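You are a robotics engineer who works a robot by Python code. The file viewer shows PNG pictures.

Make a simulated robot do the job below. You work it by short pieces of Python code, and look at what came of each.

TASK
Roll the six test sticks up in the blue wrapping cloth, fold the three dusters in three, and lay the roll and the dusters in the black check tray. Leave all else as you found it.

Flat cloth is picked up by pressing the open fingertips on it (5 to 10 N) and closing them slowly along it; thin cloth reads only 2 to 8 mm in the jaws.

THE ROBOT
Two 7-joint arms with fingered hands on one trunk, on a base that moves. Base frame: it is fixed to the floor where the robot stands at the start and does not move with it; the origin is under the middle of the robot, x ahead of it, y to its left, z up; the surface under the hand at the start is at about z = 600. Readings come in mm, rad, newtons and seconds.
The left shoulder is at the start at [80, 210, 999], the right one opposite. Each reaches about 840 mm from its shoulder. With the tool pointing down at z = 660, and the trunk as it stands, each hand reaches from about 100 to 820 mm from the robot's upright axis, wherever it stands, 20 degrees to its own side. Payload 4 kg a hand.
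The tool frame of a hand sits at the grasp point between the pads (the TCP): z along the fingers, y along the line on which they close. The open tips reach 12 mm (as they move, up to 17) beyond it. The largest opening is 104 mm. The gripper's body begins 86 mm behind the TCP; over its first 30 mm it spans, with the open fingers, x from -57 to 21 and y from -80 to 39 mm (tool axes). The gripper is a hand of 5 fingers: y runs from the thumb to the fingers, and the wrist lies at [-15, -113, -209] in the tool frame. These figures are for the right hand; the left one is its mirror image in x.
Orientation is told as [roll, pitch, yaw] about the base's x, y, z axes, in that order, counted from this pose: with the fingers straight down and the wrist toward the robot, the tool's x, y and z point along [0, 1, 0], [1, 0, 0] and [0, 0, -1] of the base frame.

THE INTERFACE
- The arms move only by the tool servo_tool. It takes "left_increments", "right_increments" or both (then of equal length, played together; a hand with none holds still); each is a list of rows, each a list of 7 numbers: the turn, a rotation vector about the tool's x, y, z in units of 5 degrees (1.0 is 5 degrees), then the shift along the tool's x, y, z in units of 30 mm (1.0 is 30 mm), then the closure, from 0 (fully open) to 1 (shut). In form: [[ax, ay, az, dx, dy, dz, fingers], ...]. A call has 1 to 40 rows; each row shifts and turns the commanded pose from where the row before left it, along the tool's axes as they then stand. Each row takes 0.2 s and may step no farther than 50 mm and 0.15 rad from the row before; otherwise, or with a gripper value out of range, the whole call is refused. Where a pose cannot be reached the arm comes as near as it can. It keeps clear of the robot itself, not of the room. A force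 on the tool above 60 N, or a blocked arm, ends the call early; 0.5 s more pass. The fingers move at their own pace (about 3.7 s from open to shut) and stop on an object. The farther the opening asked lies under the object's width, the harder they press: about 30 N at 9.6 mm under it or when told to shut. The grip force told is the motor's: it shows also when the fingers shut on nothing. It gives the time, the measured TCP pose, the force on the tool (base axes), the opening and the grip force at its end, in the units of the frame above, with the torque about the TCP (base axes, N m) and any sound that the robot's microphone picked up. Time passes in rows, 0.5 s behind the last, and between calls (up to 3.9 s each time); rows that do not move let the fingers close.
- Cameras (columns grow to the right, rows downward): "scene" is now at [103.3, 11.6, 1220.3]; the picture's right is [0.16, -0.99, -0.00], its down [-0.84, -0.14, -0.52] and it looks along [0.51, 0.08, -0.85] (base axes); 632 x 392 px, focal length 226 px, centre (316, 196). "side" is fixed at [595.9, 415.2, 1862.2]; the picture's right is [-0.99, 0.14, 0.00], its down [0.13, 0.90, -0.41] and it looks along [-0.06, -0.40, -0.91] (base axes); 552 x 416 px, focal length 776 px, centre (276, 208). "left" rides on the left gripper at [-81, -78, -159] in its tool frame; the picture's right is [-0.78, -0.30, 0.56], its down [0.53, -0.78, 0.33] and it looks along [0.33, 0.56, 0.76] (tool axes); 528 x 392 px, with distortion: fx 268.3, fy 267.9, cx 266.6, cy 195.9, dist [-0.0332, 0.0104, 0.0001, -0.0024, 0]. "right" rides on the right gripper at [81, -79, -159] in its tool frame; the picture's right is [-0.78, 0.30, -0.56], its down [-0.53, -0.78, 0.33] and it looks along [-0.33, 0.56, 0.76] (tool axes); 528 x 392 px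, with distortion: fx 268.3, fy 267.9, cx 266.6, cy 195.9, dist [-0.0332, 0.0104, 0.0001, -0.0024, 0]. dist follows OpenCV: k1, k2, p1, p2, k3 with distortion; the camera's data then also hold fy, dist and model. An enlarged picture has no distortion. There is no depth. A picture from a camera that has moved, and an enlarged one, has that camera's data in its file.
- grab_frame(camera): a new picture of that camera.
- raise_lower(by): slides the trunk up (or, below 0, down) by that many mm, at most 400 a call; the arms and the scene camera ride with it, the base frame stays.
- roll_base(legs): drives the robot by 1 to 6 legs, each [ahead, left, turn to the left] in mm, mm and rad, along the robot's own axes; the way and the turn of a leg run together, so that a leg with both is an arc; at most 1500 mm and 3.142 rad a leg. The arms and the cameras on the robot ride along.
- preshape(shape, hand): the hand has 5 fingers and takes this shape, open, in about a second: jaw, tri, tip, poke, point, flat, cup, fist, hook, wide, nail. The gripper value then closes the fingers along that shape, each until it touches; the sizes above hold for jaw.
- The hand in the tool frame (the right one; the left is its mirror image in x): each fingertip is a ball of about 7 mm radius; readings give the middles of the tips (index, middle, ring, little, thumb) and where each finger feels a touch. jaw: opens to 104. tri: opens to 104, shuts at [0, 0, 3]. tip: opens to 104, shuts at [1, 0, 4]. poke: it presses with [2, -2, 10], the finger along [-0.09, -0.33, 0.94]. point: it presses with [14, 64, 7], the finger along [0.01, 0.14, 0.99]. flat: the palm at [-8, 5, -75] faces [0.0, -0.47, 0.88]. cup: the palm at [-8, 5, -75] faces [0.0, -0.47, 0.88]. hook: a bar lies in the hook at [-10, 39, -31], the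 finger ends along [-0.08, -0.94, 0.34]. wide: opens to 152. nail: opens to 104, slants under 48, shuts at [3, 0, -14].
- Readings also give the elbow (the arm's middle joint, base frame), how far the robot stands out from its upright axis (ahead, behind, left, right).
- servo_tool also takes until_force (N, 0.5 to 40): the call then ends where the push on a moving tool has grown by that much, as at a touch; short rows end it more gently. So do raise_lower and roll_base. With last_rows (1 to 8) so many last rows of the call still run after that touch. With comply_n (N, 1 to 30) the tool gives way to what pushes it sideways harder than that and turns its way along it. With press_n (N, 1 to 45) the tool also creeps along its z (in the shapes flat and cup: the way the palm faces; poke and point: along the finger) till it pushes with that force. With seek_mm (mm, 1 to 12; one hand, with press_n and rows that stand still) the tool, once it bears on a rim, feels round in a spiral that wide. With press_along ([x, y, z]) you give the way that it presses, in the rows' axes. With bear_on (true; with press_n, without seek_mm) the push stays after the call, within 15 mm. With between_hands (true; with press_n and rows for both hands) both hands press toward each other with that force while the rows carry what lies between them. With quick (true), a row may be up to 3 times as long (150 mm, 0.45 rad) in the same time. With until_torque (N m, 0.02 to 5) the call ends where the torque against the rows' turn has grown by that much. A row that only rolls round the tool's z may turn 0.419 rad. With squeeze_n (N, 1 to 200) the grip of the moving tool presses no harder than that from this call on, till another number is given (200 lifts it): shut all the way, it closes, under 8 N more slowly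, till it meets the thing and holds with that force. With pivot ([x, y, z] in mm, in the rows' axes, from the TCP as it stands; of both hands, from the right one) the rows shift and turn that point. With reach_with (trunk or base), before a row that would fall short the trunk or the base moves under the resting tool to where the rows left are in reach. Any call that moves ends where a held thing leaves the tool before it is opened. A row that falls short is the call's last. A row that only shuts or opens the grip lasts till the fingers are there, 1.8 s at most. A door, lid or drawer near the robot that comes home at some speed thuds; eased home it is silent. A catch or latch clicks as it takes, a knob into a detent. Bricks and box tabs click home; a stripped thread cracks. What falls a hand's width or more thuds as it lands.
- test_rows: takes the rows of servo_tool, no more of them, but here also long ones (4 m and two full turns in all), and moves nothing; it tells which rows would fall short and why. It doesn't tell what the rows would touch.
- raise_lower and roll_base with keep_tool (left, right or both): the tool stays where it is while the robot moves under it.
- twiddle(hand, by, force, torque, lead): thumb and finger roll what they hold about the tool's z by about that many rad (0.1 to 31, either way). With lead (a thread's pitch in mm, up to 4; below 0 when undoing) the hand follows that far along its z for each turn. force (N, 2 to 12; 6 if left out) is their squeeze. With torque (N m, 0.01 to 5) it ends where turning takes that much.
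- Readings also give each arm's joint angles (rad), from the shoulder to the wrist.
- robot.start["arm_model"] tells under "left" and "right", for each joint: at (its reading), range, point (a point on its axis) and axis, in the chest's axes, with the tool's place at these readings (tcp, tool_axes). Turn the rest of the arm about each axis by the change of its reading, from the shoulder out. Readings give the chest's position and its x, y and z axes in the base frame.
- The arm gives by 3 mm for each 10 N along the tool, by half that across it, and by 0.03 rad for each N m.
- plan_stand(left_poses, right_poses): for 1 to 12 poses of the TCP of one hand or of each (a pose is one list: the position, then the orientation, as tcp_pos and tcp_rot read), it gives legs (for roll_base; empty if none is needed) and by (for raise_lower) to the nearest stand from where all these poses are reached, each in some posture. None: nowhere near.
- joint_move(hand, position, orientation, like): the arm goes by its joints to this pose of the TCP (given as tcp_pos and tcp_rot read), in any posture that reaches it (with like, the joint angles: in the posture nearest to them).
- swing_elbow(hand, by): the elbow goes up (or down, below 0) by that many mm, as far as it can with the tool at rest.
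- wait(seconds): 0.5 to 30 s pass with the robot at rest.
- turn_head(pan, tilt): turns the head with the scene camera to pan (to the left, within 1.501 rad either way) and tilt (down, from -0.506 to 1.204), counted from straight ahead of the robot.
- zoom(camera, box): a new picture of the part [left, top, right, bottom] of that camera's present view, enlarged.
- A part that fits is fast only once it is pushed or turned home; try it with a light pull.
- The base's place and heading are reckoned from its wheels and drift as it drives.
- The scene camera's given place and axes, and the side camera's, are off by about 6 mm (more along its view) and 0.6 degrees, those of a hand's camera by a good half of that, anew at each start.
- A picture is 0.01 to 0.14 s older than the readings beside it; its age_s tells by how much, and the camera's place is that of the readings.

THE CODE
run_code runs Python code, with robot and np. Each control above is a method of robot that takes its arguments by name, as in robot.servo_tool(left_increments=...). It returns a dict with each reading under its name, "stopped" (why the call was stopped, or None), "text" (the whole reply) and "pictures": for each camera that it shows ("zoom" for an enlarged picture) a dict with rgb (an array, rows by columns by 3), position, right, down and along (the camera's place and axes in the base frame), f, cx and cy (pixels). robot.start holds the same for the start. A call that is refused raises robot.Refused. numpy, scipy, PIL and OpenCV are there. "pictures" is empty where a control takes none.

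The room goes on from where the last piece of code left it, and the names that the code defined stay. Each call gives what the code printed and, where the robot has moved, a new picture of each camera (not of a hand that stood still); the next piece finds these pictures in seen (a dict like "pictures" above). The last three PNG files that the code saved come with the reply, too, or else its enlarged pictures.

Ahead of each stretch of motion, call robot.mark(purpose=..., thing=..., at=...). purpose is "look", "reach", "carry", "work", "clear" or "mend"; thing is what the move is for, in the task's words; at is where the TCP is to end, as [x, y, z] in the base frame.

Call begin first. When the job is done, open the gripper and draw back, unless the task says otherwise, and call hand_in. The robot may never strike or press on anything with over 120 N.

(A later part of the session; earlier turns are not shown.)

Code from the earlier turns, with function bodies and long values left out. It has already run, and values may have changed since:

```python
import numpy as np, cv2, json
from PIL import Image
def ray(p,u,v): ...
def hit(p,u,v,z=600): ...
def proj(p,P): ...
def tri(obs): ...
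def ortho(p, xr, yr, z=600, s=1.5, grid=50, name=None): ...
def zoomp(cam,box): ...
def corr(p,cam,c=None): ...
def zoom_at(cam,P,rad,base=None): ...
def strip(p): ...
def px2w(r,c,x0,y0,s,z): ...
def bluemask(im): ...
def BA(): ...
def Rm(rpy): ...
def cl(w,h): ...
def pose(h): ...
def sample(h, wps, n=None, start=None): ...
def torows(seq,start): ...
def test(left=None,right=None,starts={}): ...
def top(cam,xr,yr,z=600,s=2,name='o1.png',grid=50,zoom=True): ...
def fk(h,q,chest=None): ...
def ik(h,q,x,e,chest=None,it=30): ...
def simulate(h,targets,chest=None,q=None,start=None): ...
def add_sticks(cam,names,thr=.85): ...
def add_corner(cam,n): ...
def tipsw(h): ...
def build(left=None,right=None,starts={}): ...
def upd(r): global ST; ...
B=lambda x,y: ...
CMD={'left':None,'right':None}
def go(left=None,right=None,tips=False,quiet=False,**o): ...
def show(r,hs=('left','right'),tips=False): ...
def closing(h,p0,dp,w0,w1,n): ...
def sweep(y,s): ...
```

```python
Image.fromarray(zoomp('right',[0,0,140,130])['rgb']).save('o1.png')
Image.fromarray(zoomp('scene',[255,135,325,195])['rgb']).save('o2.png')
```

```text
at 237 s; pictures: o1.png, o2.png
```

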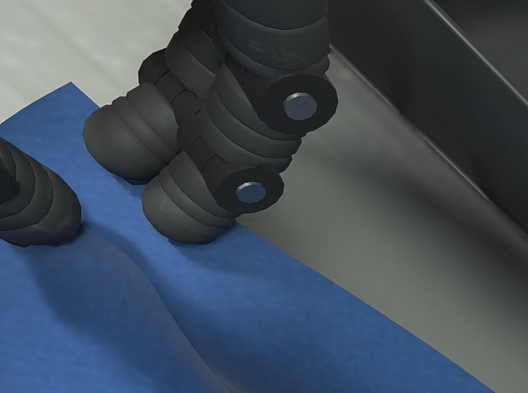

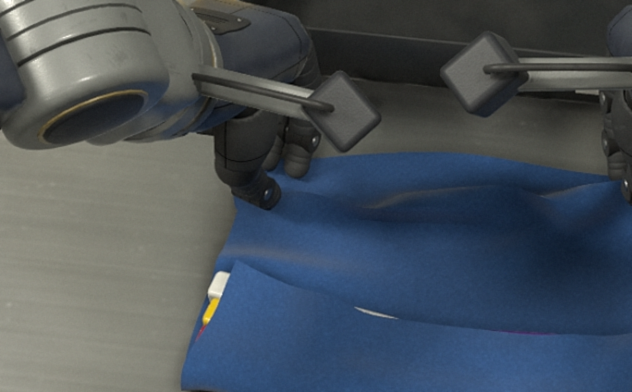

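```python
r=go(left=[(0.4,[588,197,610],None,14),(0.6,None,None,0)],squeeze_n=14,tips=True)
Image.fromarray(zoomp('right',[0,0,140,130])['rgb']).save('o1.png')
if r['left_grip_force']>8:
    r=go(left=[(1.0,[582,196,632])],tips=True)
Image.fromarray(zoomp('left',[200,170,360,330])['rgb']).save('o2.png')
```

```text
t 238.1 stopped None
  left [589.5, 197.0, 610.7] [-0.1 -0.2 -8.1] err [1.5 0.  0.7] F [0.8, -2.1, 6.0] w 8.6 gf 13.7 touch None
   tips [[-7.7, 8.9, 1.6], [-1.4, 0.4, -0.9]] j [0.768, 1.3, -1.909, 1.389, 0.815, -0.7, 0.894] elb [276.0, 426.0, 925.0]
t 239.2 stopped stopped in row 4 (left hand): the held thing left the tool; the commanded pose is now the measured one stopped in row 4 (left hand): the held thing left the tool; the commanded pose is now the measured one
  left [582.8, 196.8, 626.5] [ 0.1  0.1 -8.1]  F [0.7, 0.1, -0.6] w 1.1 gf 0.1 touch None
   tips [[-7.8, 8.0, 4.4], [-0.5, -2.9, 1.3]] j [0.787, 1.342, -1.904, 1.449, 0.838, -0.735, 0.908] elb [274.0, 431.0, 937.0]
at 239 s; pictures: scene, left, side, o1.png, o2.png
```

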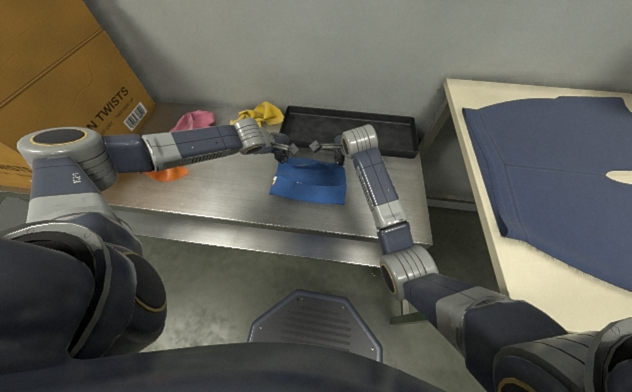

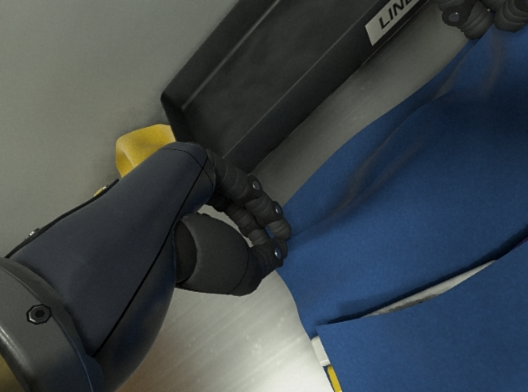

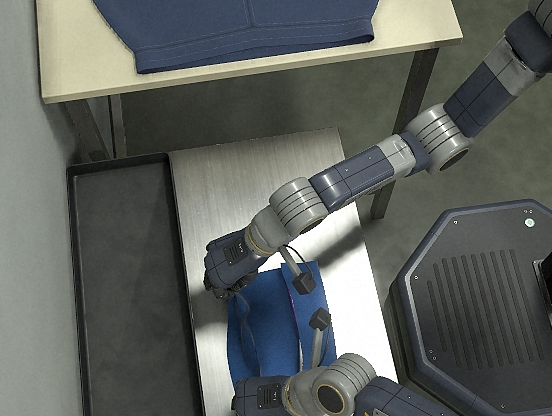

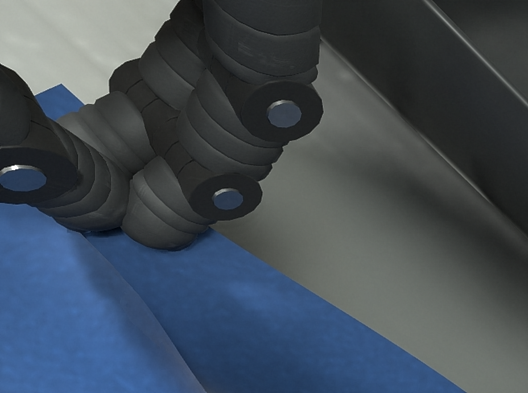

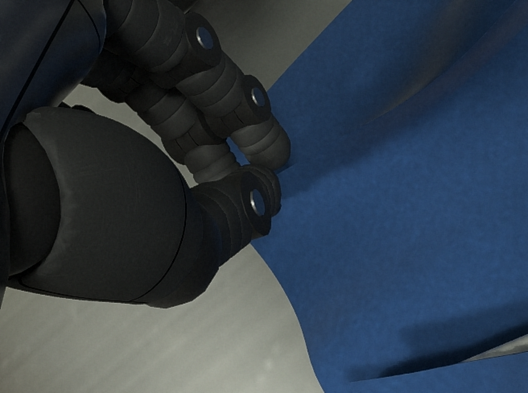

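```python
top('left',(480,680),(20,260),z=608,s=4,name='o1.png',grid=20)
top('right',(480,680),(20,260),z=608,s=4,name='o2.png',grid=20)
top('side',(480,680),(20,260),z=608,s=4,name='o3.png',grid=20)
```

```text
at 239 s; pictures: o1.png, o2.png, o3.png
```

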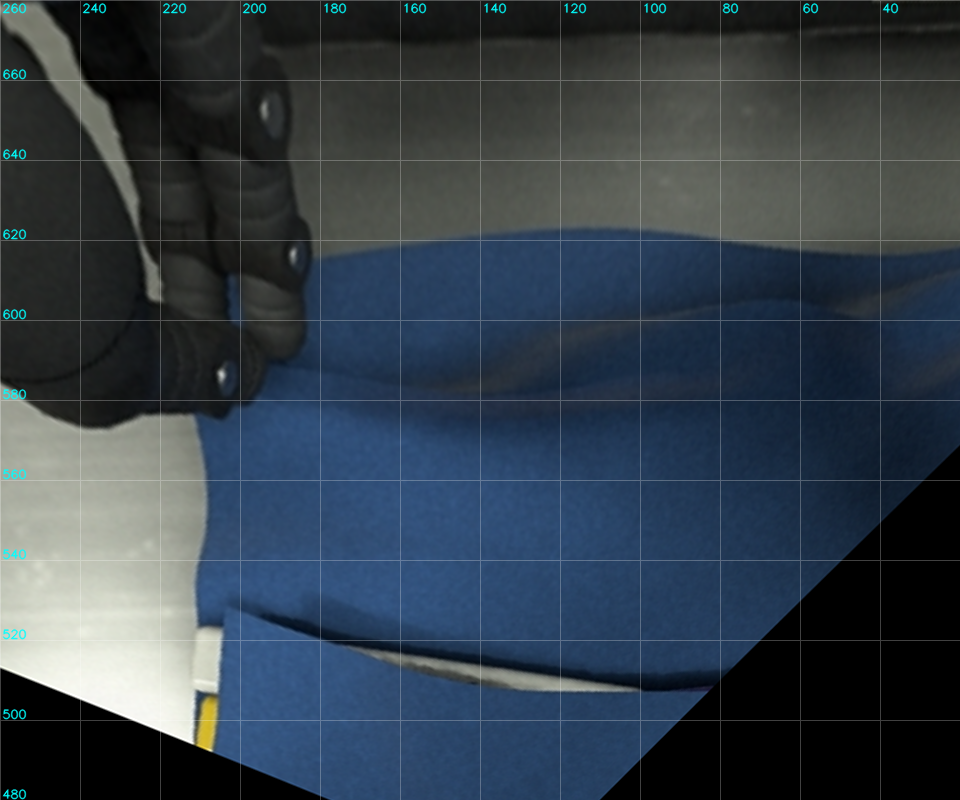

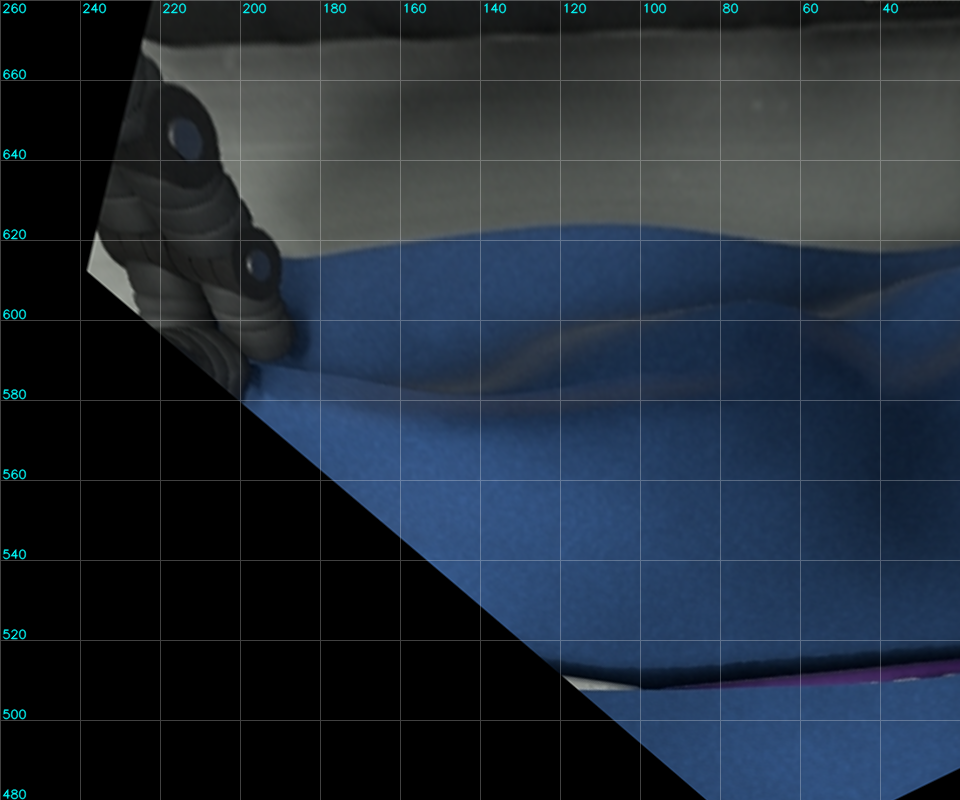

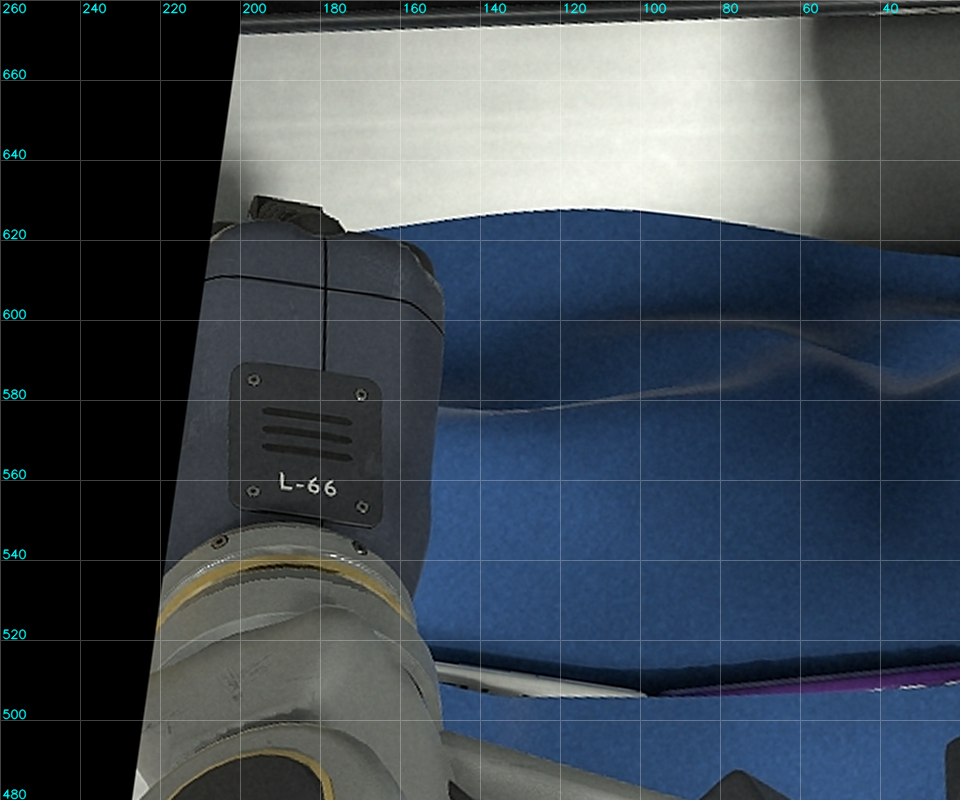

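```python
r=go(left=[(1.2,[583,194,628],[0,0,-8],38),(1.9,[583,194,609.5])],tips=True)
r=go(left=closing('left',[583,194,609.5],[-15,2,0],38,14,8)+[(1.8,None,None,0)],squeeze_n=14,tips=True)
Image.fromarray(zoomp('right',[0,0,160,150])['rgb']).save('o1.png')
Image.fromarray(zoomp('left',[200,170,360,330])['rgb']).save('o2.png')
```

```text
t 242.1 stopped None
  left [583.5, 193.7, 612.7] [ 0.  -0.3 -8.1] err [ 0.5 -0.3  2.2] F [0.2, -0.6, 6.8] w 36.2 gf 0.0 touch None
   tips [[-9.1, 24.9, 3.9], [-0.1, -27.4, 3.0]] j [0.777, 1.3, -1.909, 1.421, 0.796, -0.717, 0.916] elb [274.0, 427.0, 926.0]
t 244.8 stopped None
  left [569.5, 195.6, 611.2] [ 0.  -0.2 -8.1] err [ 1.5 -0.4  1.7] F [0.3, -0.6, 4.1] w 9.7 gf 14.3 touch None
   tips [[-8.5, 8.1, 1.7], [-1.1, -4.4, 0.3]] j [0.817, 1.288, -1.918, 1.477, 0.752, -0.733, 0.942] elb [265.0, 434.0, 922.0]
at 245 s; pictures: scene, left, side, o1.png, o2.png
```

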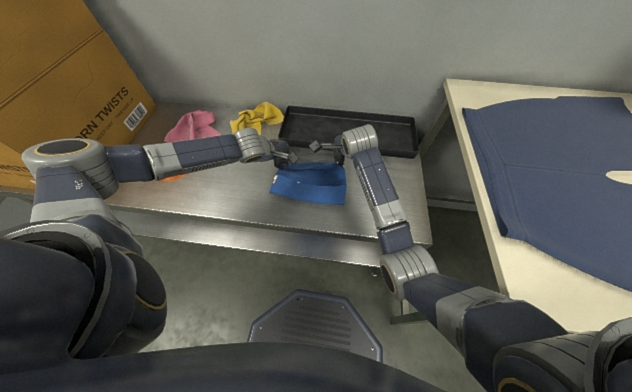

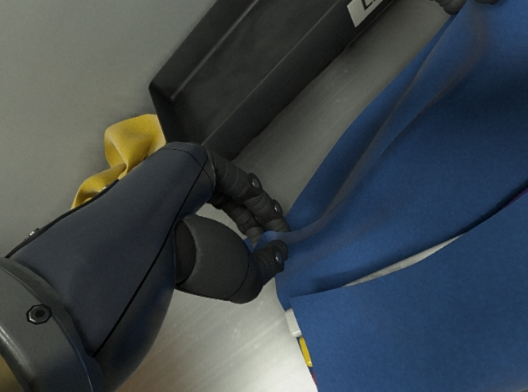

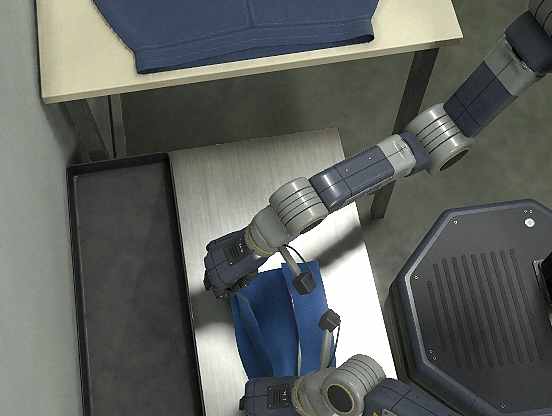

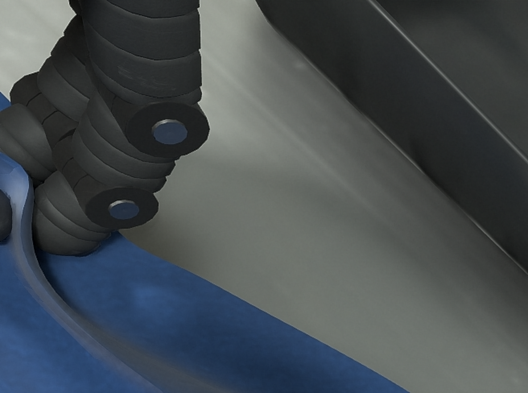

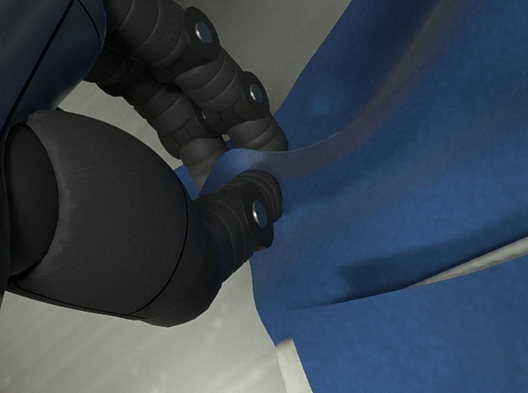

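```python
robot.mark(purpose='work',thing='roll the far flap of the blue wrapping cloth over the sticks',at=[456,3,636])
L=[(0.9,[556,197,641],[0,-5,-8]),(1.8,[524,198,657],[0,-15,-8]),(2.7,[500,199,651],[0,-27,-8]),(3.4,[490,200,637],[0,-35,-8])]
R=[(0.9,[574,5,670],[0,-5,12]),(1.8,[522,7,688],[0,-15,11]),(2.7,[476,8,670],[0,-27,10]),(3.4,[457,9,637],[0,-35,10])]
_=test(L,R,CMD)
r=go(L,R,tips=True)
top('side',(380,620),(-60,260),z=620,s=3,name='o1.png',grid=20)
Image.fromarray(zoomp('right',[60,60,400,392])['rgb']).save('o2.png');Image.fromarray(zoomp('left',[130,60,470,392])['rgb']).save('o3.png')
```

```text
every row is in reach
left fingertips at the last pose, as now bent (base frame): [[497.0, 191.0, 639.0], [498.0, 208.0, 639.0], [453.0, 231.0, 686.0], [451.0, 243.0, 690.0], [487.0, 200.0, 634.0]]
right fingertips at the last pose, as now bent (base frame): [[465.0, 18.0, 640.0], [465.0, 0.0, 639.0], [421.0, -23.0, 688.0], [420.0, -35.0, 691.0], [453.0, 10.0, 635.0]]
t 249.1 stopped None
  left [489.9, 199.9, 636.4] [ -0.2 -35.1  -7.8] err [-0.1 -0.1 -0.6] F [2.1, 0.2, 2.1] w 7.6 gf 13.5 touch None
   tips [[-8.9, 8.0, 2.9], [-1.1, -4.4, 0.3]] j [1.695, 0.738, -2.258, 1.859, -0.709, -0.449, 1.388] elb [39.0, 418.0, 786.0]
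  right [456.8, 9.5, 636.6] [ -0.2 -34.8  10. ] err [-0.2  0.5 -0.4] F [-3.9, 1.5, -0.5] w 7.6 gf 13.8 touch None
   tips [[7.6, 9.1, 2.8], [2.2, -3.0, 0.6]] j [-0.419, -0.141, -0.319, 1.77, -0.995, -0.67, 1.021] elb [27.0, -241.0, 705.0]
at 249 s; pictures: scene, right, left, side, o1.png, o2.png, o3.png
```

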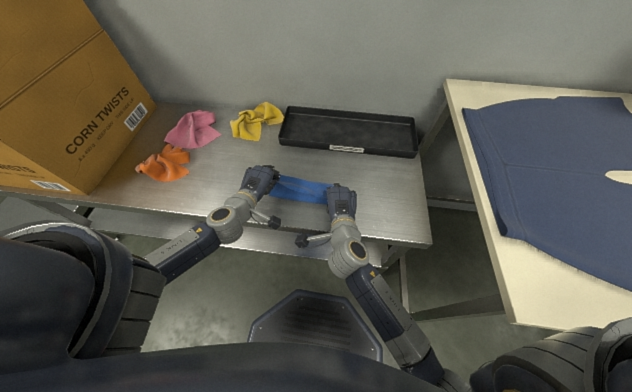

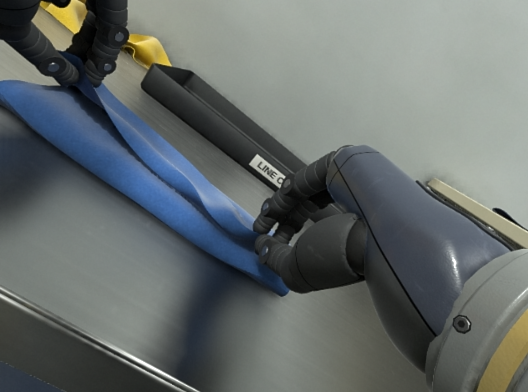

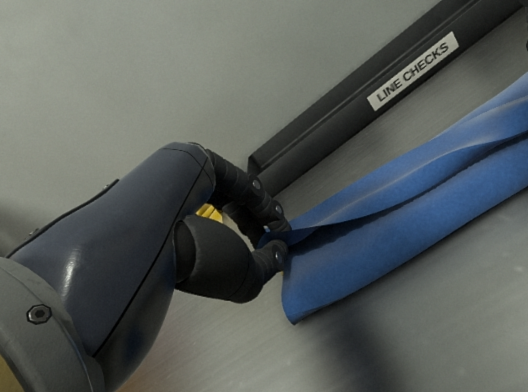

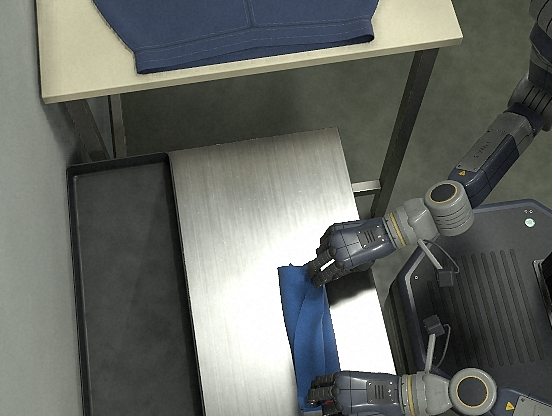

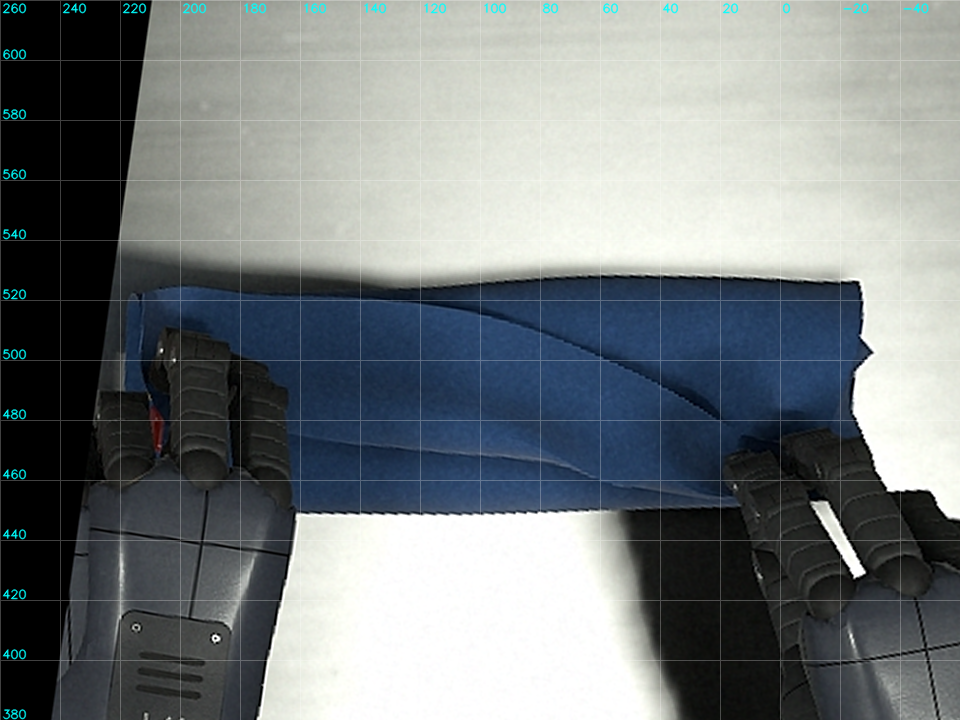

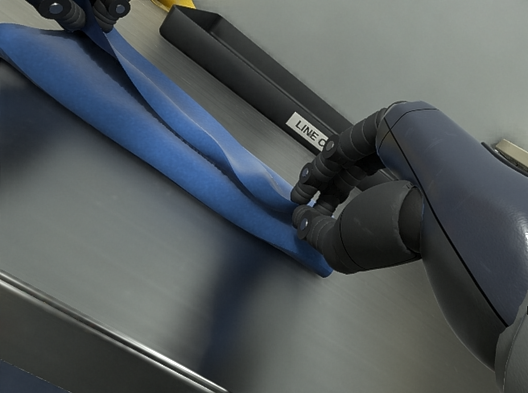

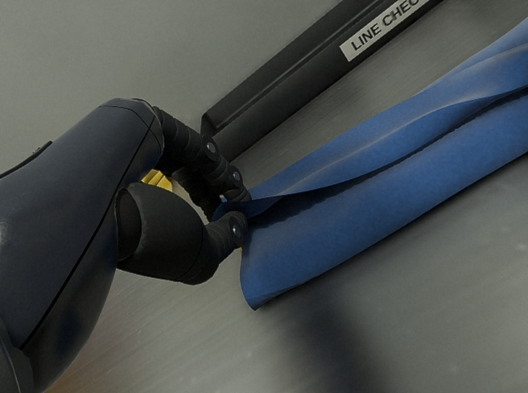

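```python
robot.mark(purpose='work',thing='hem of the blue wrapping cloth',at=[500,190,665])
r=go(left=[(0.6,[490,200,640],None,40),(1.8,[500,192,668],[0,-12,-8])],right=[(1.8,[444,5,632],[0,-35,10])],tips=True)
top('side',(380,620),(-60,260),z=620,s=3,name='o1.png',grid=20)
top('left',(380,620),(-60,260),z=620,s=3,name='o2.png',grid=20)
Image.fromarray(zoomp('right',[0,0,330,300])['rgb']).save('o3.png')
```

```text
t 252.3 stopped None
  left [500.0, 192.4, 667.3] [  0.  -12.2  -8.1] err [ 0.   0.4 -0.7] F [1.3, -0.5, 0.5] w 42.7 gf 0.0 touch None
   tips [[-7.9, 27.0, 3.8], [-0.6, -27.5, 3.1]] j [1.122, 1.243, -1.972, 1.937, 0.297, -0.843, 1.199] elb [188.0, 476.0, 909.0]
  right [443.6, 5.2, 632.0] [ -0.2 -34.8  10. ] err [-0.4  0.2  0. ] F [-2.9, 2.4, 0.3] w 7.6 gf 13.8 touch None
   tips [[7.6, 9.1, 2.8], [2.2, -3.0, 0.6]] j [-0.422, -0.19, -0.326, 1.792, -1.044, -0.663, 1.061] elb [14.0, -247.0, 707.0]
at 252 s; pictures: scene, right, left, side, o1.png, o2.png, o3.png
```

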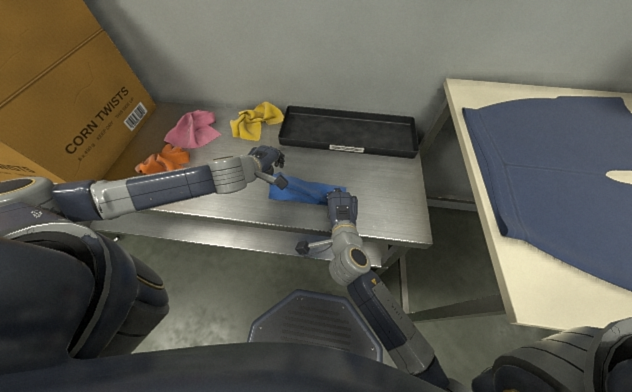

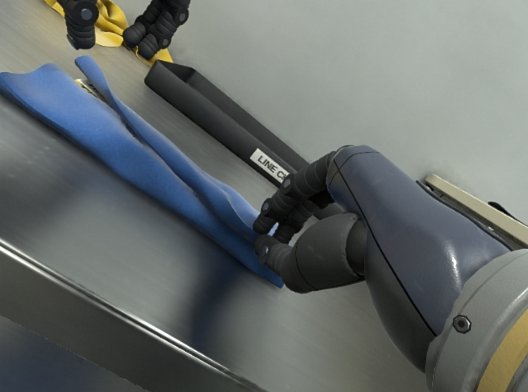

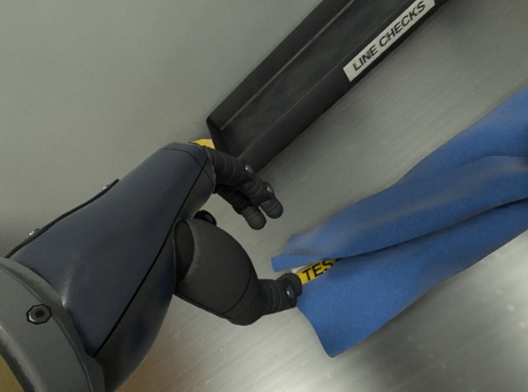

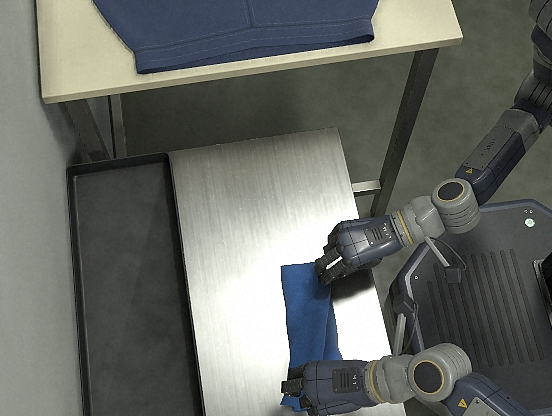

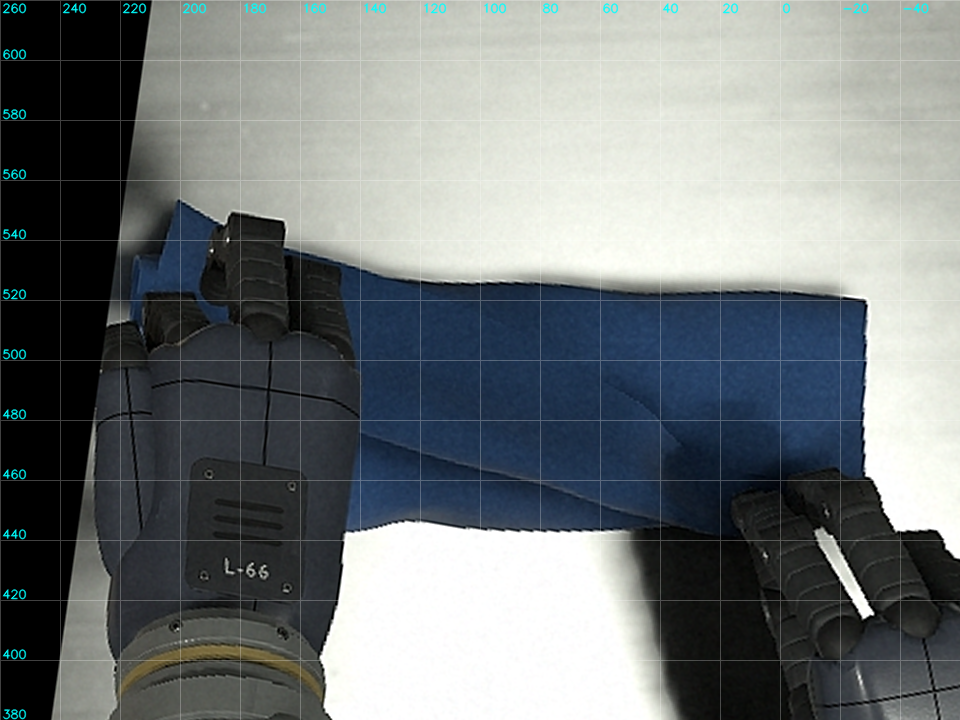

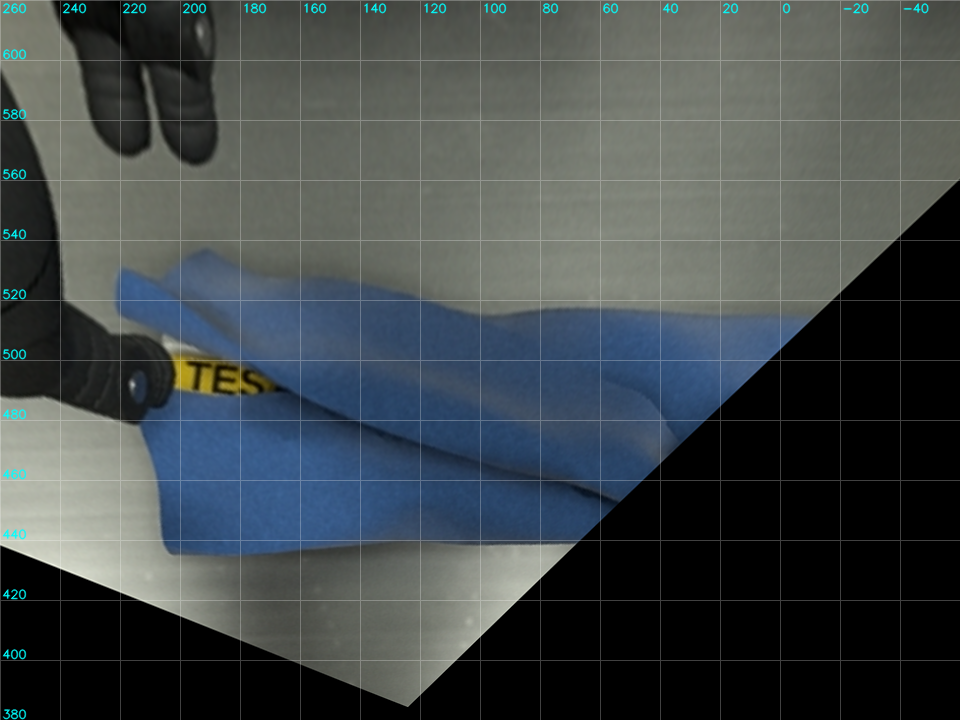

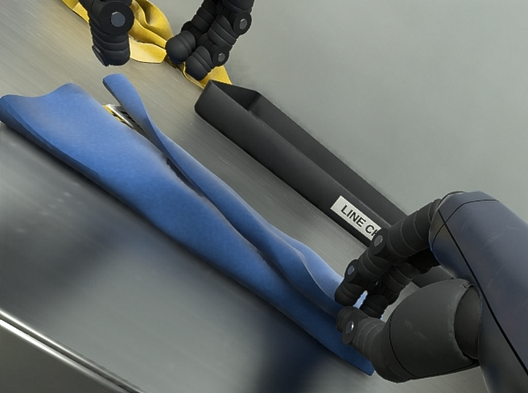

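```python
robot.mark(purpose='mend',thing='left end of the inner flap',at=[522,190,645])
o=np.array([22.2,-3,16.4])
T=lambda x,y,z:np.array([x,y,z])+o
L=[(1.2,T(420,192,640),[0,-30,-8]),(1.7,T(418,192,613)),(2.5,T(453,192,613)),(3.1,T(466,192,629.5)),(4.0,T(497,192,629.5)),(4.6,T(503,188,655)),(5.8,[560,125,660],[0,0,-30],12)]
r=go(L,tips=True)
top('side',(380,620),(-60,260),z=620,s=3,name='o1.png',grid=20)
top('left',(380,620),(-60,260),z=620,s=3,name='o2.png',grid=20)
Image.fromarray(zoomp('right',[0,0,330,300])['rgb']).save('o3.png')
```

```text
t 259.4 stopped None
  left [560.3, 125.0, 659.8] [  0.1  -0.2 -29.7] err [ 0.3  0.  -0.2] F [-0.1, -0.3, -1.3] w 11.1 gf 0.1 touch None
   tips [[-9.4, 12.3, 4.8], [0.0, -13.9, 3.3]] j [0.559, 1.723, -2.251, 1.517, 1.216, -0.337, 0.808] elb [322.0, 379.0, 1057.0]
at 259 s; pictures: scene, left, side, o1.png, o2.png, o3.png
```

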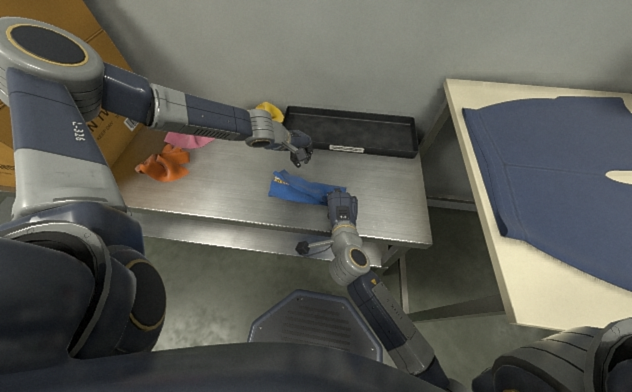

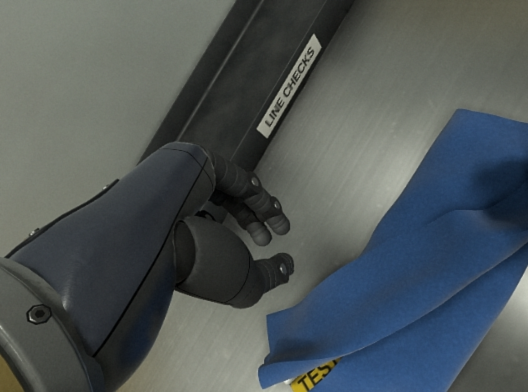

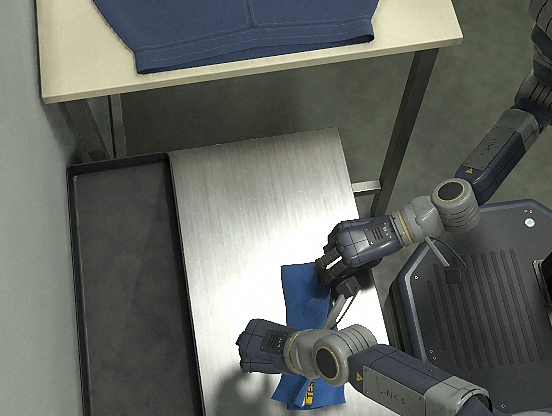

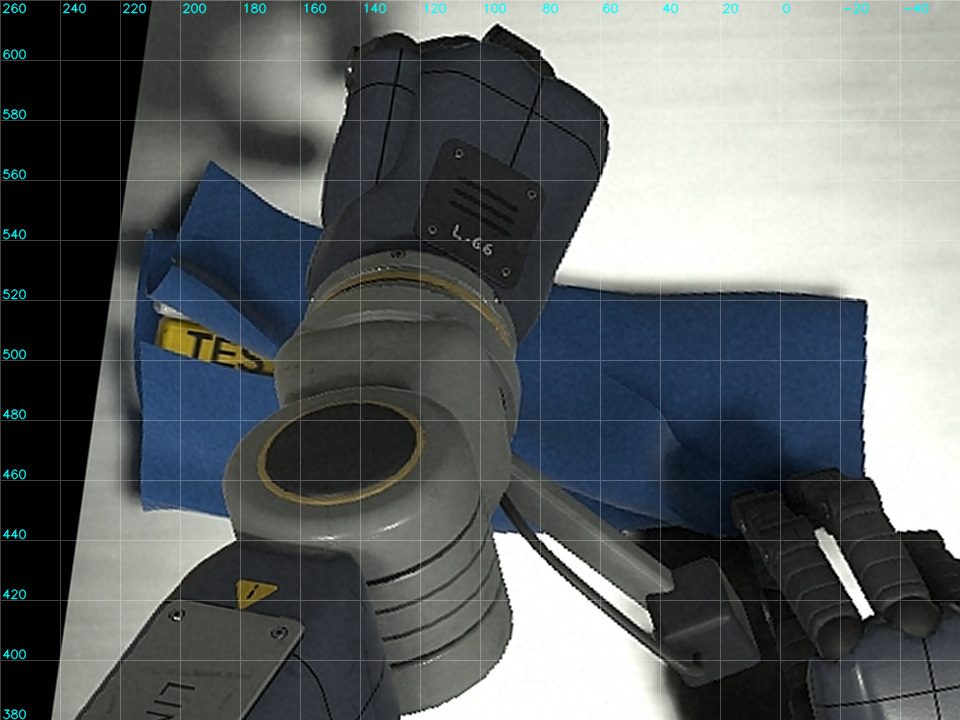

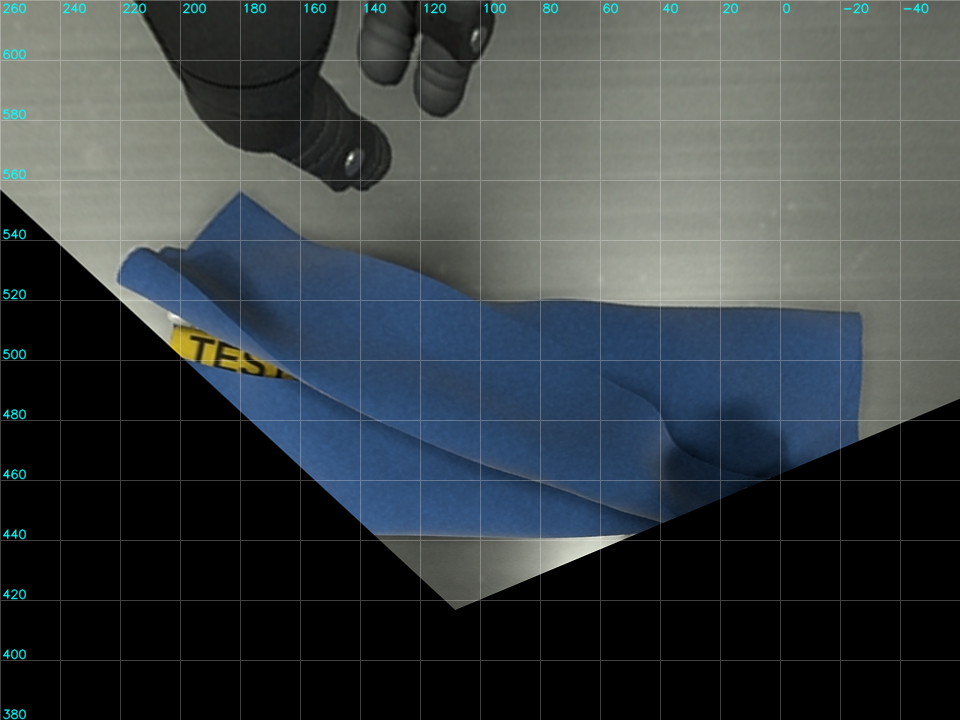

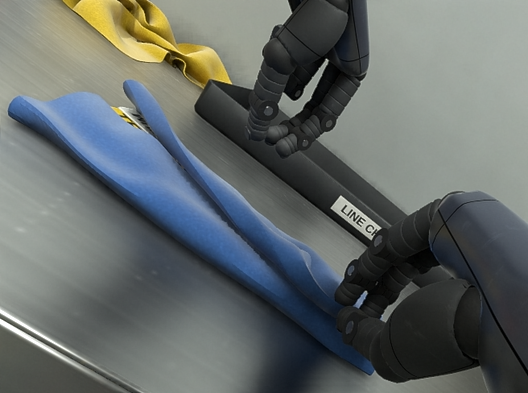

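```python
robot.mark(purpose='work',thing='turn over the left part of the outer flap',at=[445,186,633])
F=lambda x,y,z,w=88:np.array([x-w/2-8,y,z+3.5])
L=[(1.6,F(548,90,650),[0,0,0],88),(2.6,F(545,88,612.5)),(3.2,F(525,92,612.5)),(4.6,F(538,158,612.5)),(5.4,F(532,172,630)),(6.6,F(488,186,631))]
_=test(L,None,CMD)
r=go(L,tips=True)
top('side',(380,620),(-60,260),z=620,s=3,name='o1.png',grid=20)
Image.fromarray(zoomp('left',[150,100,528,392])['rgb']).save('o2.png')
Image.fromarray(zoomp('right',[0,0,330,300])['rgb']).save('o3.png')
```

```text
every row is in reach
left fingertips at the last pose, as now bent (base frame): [[449.0, 177.0, 630.0], [449.0, 195.0, 630.0], [429.0, 211.0, 689.0], [428.0, 222.0, 696.0], [422.0, 186.0, 631.0]]
t 266.3 stopped None
  left [435.9, 186.0, 633.7] [ 0.   0.  -0.1] err [-0.1  0.  -0.8] F [1.0, 0.5, 0.9] w 89.1 gf 0.1 touch None
   tips [[-9.8, 51.2, 3.9], [0.1, -51.1, 2.6]] j [0.871, 1.536, -2.239, 2.012, 0.419, -0.942, 1.724] elb [262.0, 450.0, 1001.0]
at 266 s; pictures: scene, left, side, o1.png, o2.png, o3.png
```

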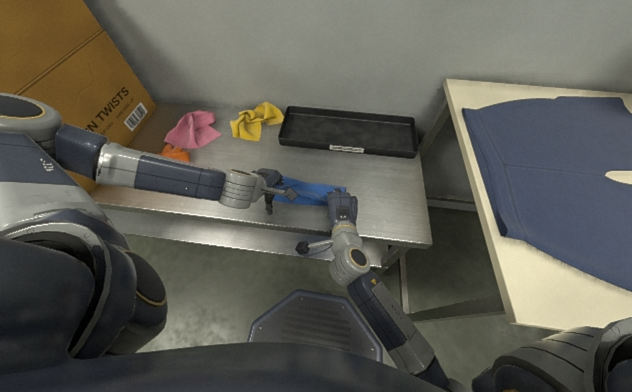

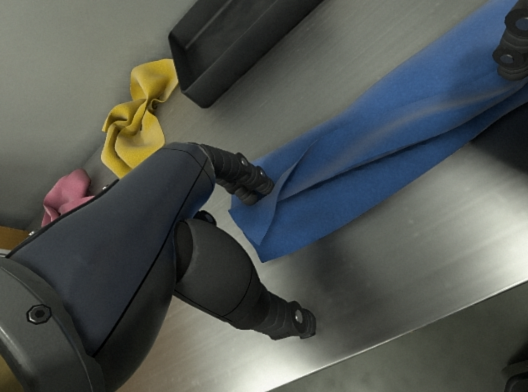

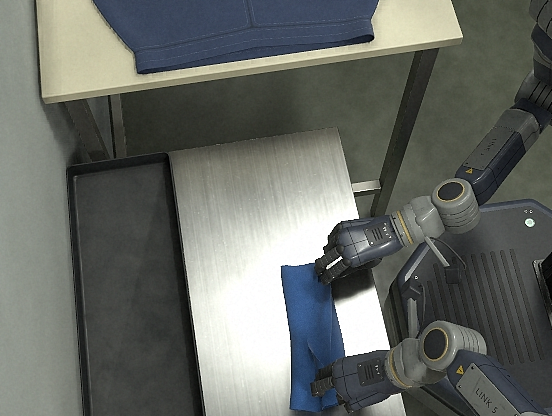

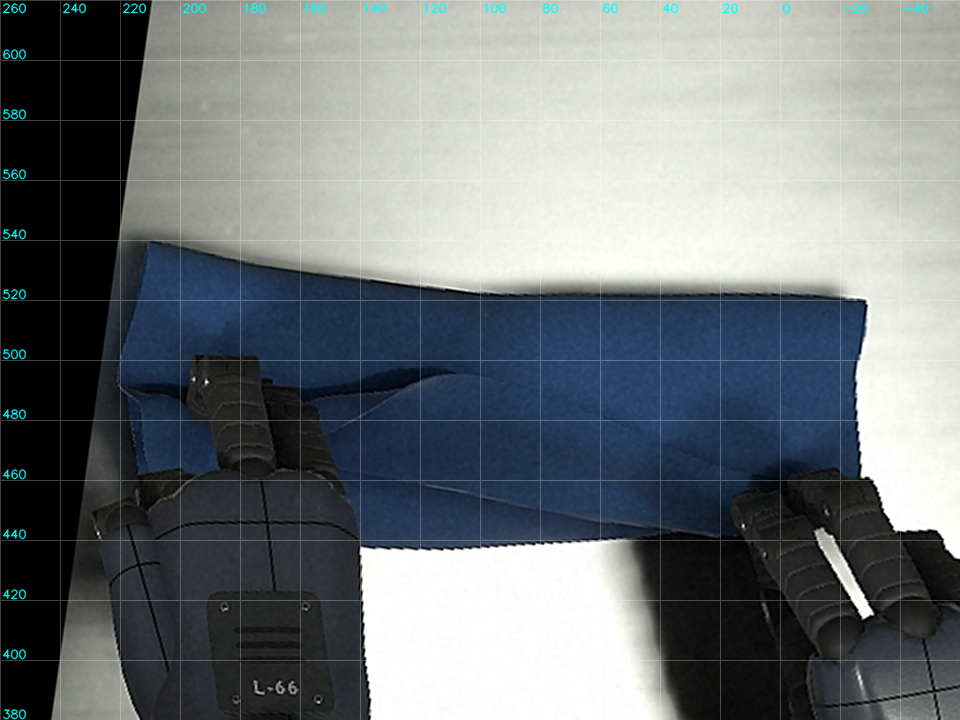

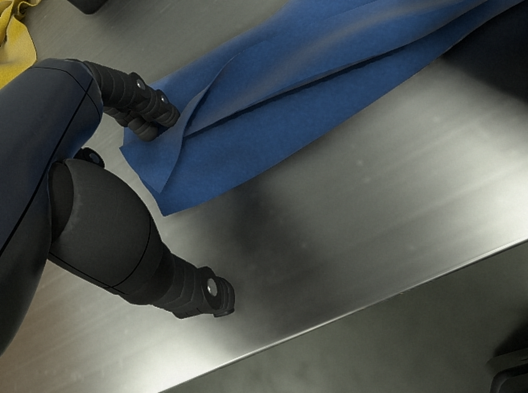

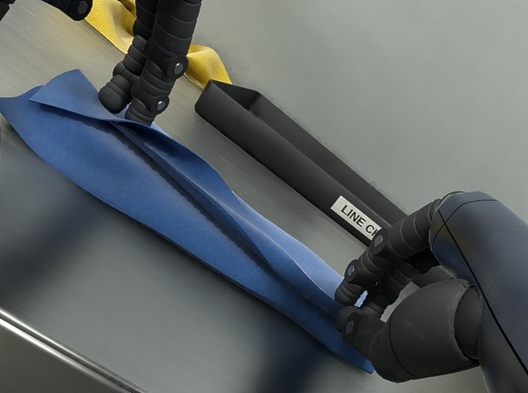

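```python
def FY(x,y,z,yaw,w=88):
    a=np.radians(yaw);return np.array([x-(w/2+8)*np.cos(a),y-(w/2+8)*np.sin(a),z+3.5])
L=[(1.0,FY(464,152,631,-12),[0,0,-12]),(2.0,FY(442,118,630,-22),[0,0,-22]),(3.0,FY(412,100,618,-25),[0,0,-25]),(3.6,FY(405,105,640,-25)),(4.6,[400,215,680],[0,0,-20])]
_=test(L,None,CMD)
r=go(L,tips=True)
top('side',(380,620),(-60,260),z=615,s=3,name='o1.png',grid=20)
Image.fromarray(zoomp('left',[200,0,528,300])['rgb']).save('o2.png')
Image.fromarray(zoomp('right',[0,0,330,300])['rgb']).save('o3.png')
```

```text
every row is in reach
left fingertips at the last pose, as now bent (base frame): [[445.0, 189.0, 675.0], [451.0, 206.0, 675.0], [402.0, 240.0, 734.0], [405.0, 251.0, 741.0], [351.0, 232.0, 676.0]]
t 272.7 stopped None
  left [400.2, 215.4, 679.0] [  0.   -0.1 -20.1] err [ 0.2  0.4 -1. ] F [0.3, -0.7, 0.0] w 89.1 gf 0.1 touch None
   tips [[-9.8, 51.2, 3.9], [0.1, -51.1, 2.6]] j [1.454, 1.175, -1.892, 2.15, 0.759, -0.956, 0.522] elb [94.0, 489.0, 889.0]
at 273 s; pictures: scene, left, side, o1.png, o2.png, o3.png
```

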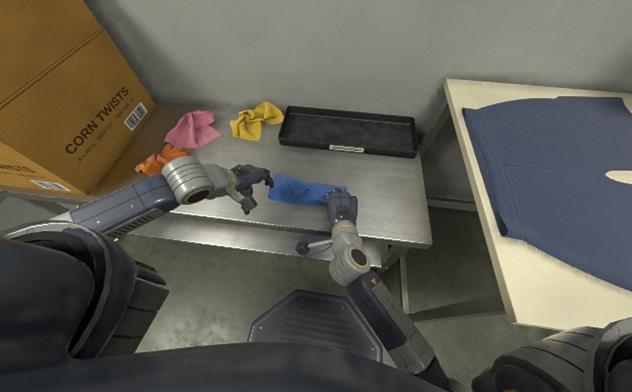

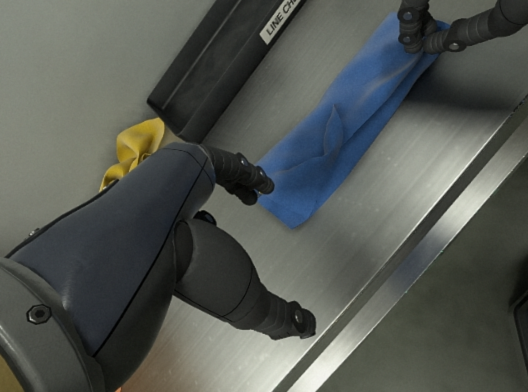

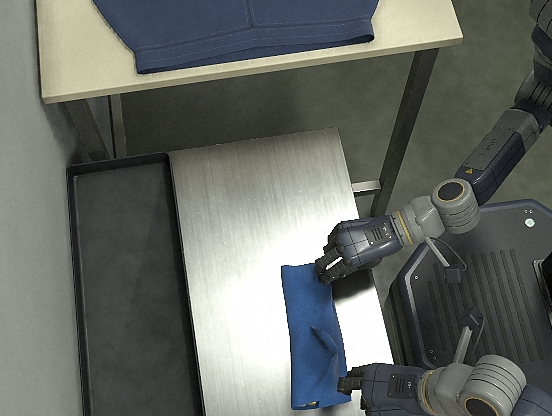

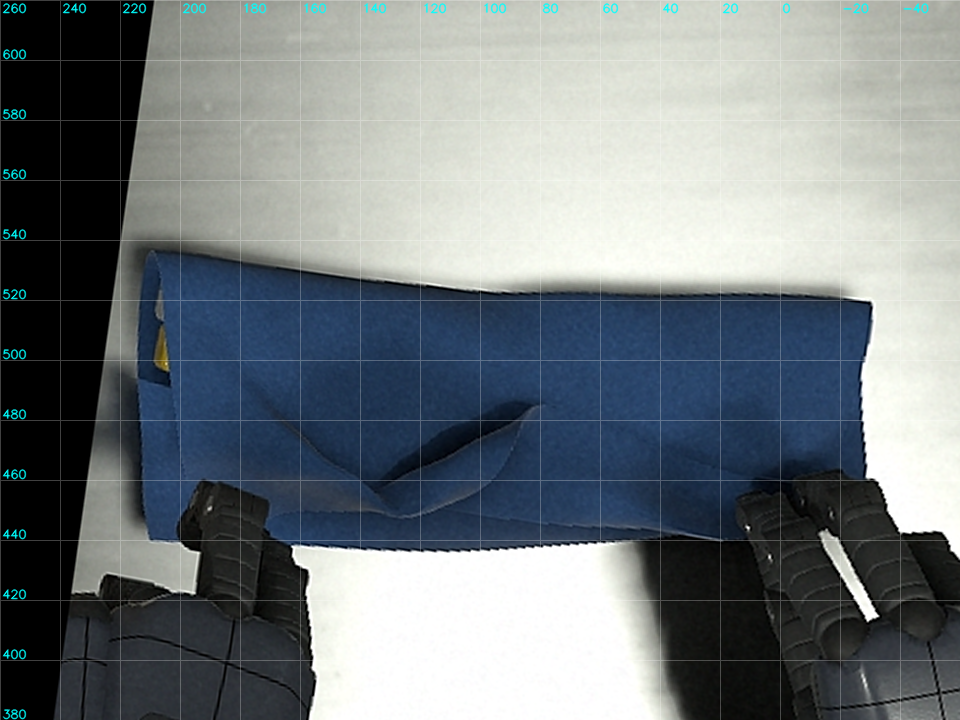

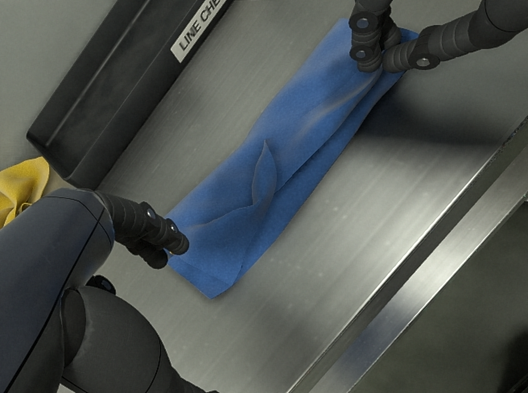

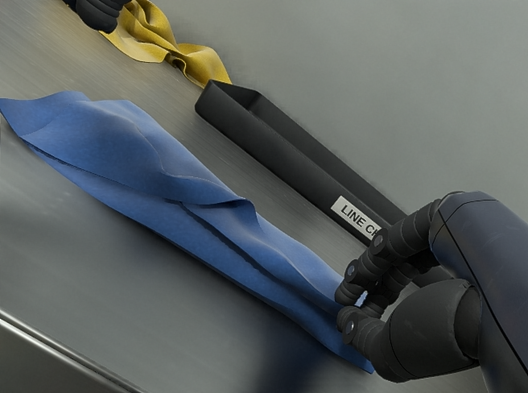

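```python
robot.mark(purpose='work',thing='turn over the right half of the outer hem',at=[385,-25,618])
w=50
R=[(0.5,[442,5,633],None,w),(1.2,[436,15,665],[0,-22,12]),(2.4,FY(500,104,655,15,w),[0,0,15]),(3.0,FY(496,104,629.5,15,w)),(3.9,FY(464,98,628,15,w)),(5.0,FY(450,50,623,15,w)),(5.9,FY(440,12,617,15,w)),(6.7,FY(408,-12,613,15,w)),(7.6,FY(405,-20,670,15,w))]
L=[(1.4,[420,250,690],[0,0,-20])]
_=test(L,R,CMD)
r=go(L,R,tips=True)
top('side',(380,620),(-60,260),z=615,s=3,name='o1.png',grid=20)
Image.fromarray(zoomp('left',[250,0,528,260])['rgb']).save('o2.png')
Image.fromarray(zoomp('right',[50,40,330,300])['rgb']).save('o3.png')
```

```text
every row is in reach
left fingertips at the last pose, as now bent (base frame): [[465.0, 224.0, 685.0], [471.0, 241.0, 685.0], [422.0, 276.0, 744.0], [425.0, 286.0, 750.0], [371.0, 267.0, 686.0]]
right fingertips at the last pose, as now bent (base frame): [[380.0, -18.0, 670.0], [382.0, -36.0, 671.0], [376.0, -53.0, 738.0], [378.0, -65.0, 743.0], [369.0, -27.0, 673.0]]
t 280.7 stopped None
  left [420.1, 249.9, 689.4] [  0.   -0.1 -20.1] err [ 0.1 -0.1 -0.6] F [0.5, -1.1, 1.0] w 89.1 gf 0.1 touch None
   tips [[-9.8, 51.2, 3.9], [0.1, -51.1, 2.6]] j [1.47, 1.269, -1.831, 2.066, 0.948, -0.883, 0.391] elb [90.0, 498.0, 914.0]
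  right [372.1, -28.0, 673.3] [-0.1 -0.1 14.8] err [-1.   0.5 -0.2] F [-2.3, 0.5, -0.8] w 50.2 gf 0.1 touch None
   tips [[9.3, 32.7, 5.0], [-0.3, -33.3, 3.4]] j [-0.38, 0.045, -0.267, 2.122, -0.222, -1.557, 0.325] elb [77.0, -217.0, 698.0]
at 281 s; pictures: scene, right, left, side, o1.png, o2.png, o3.png
```

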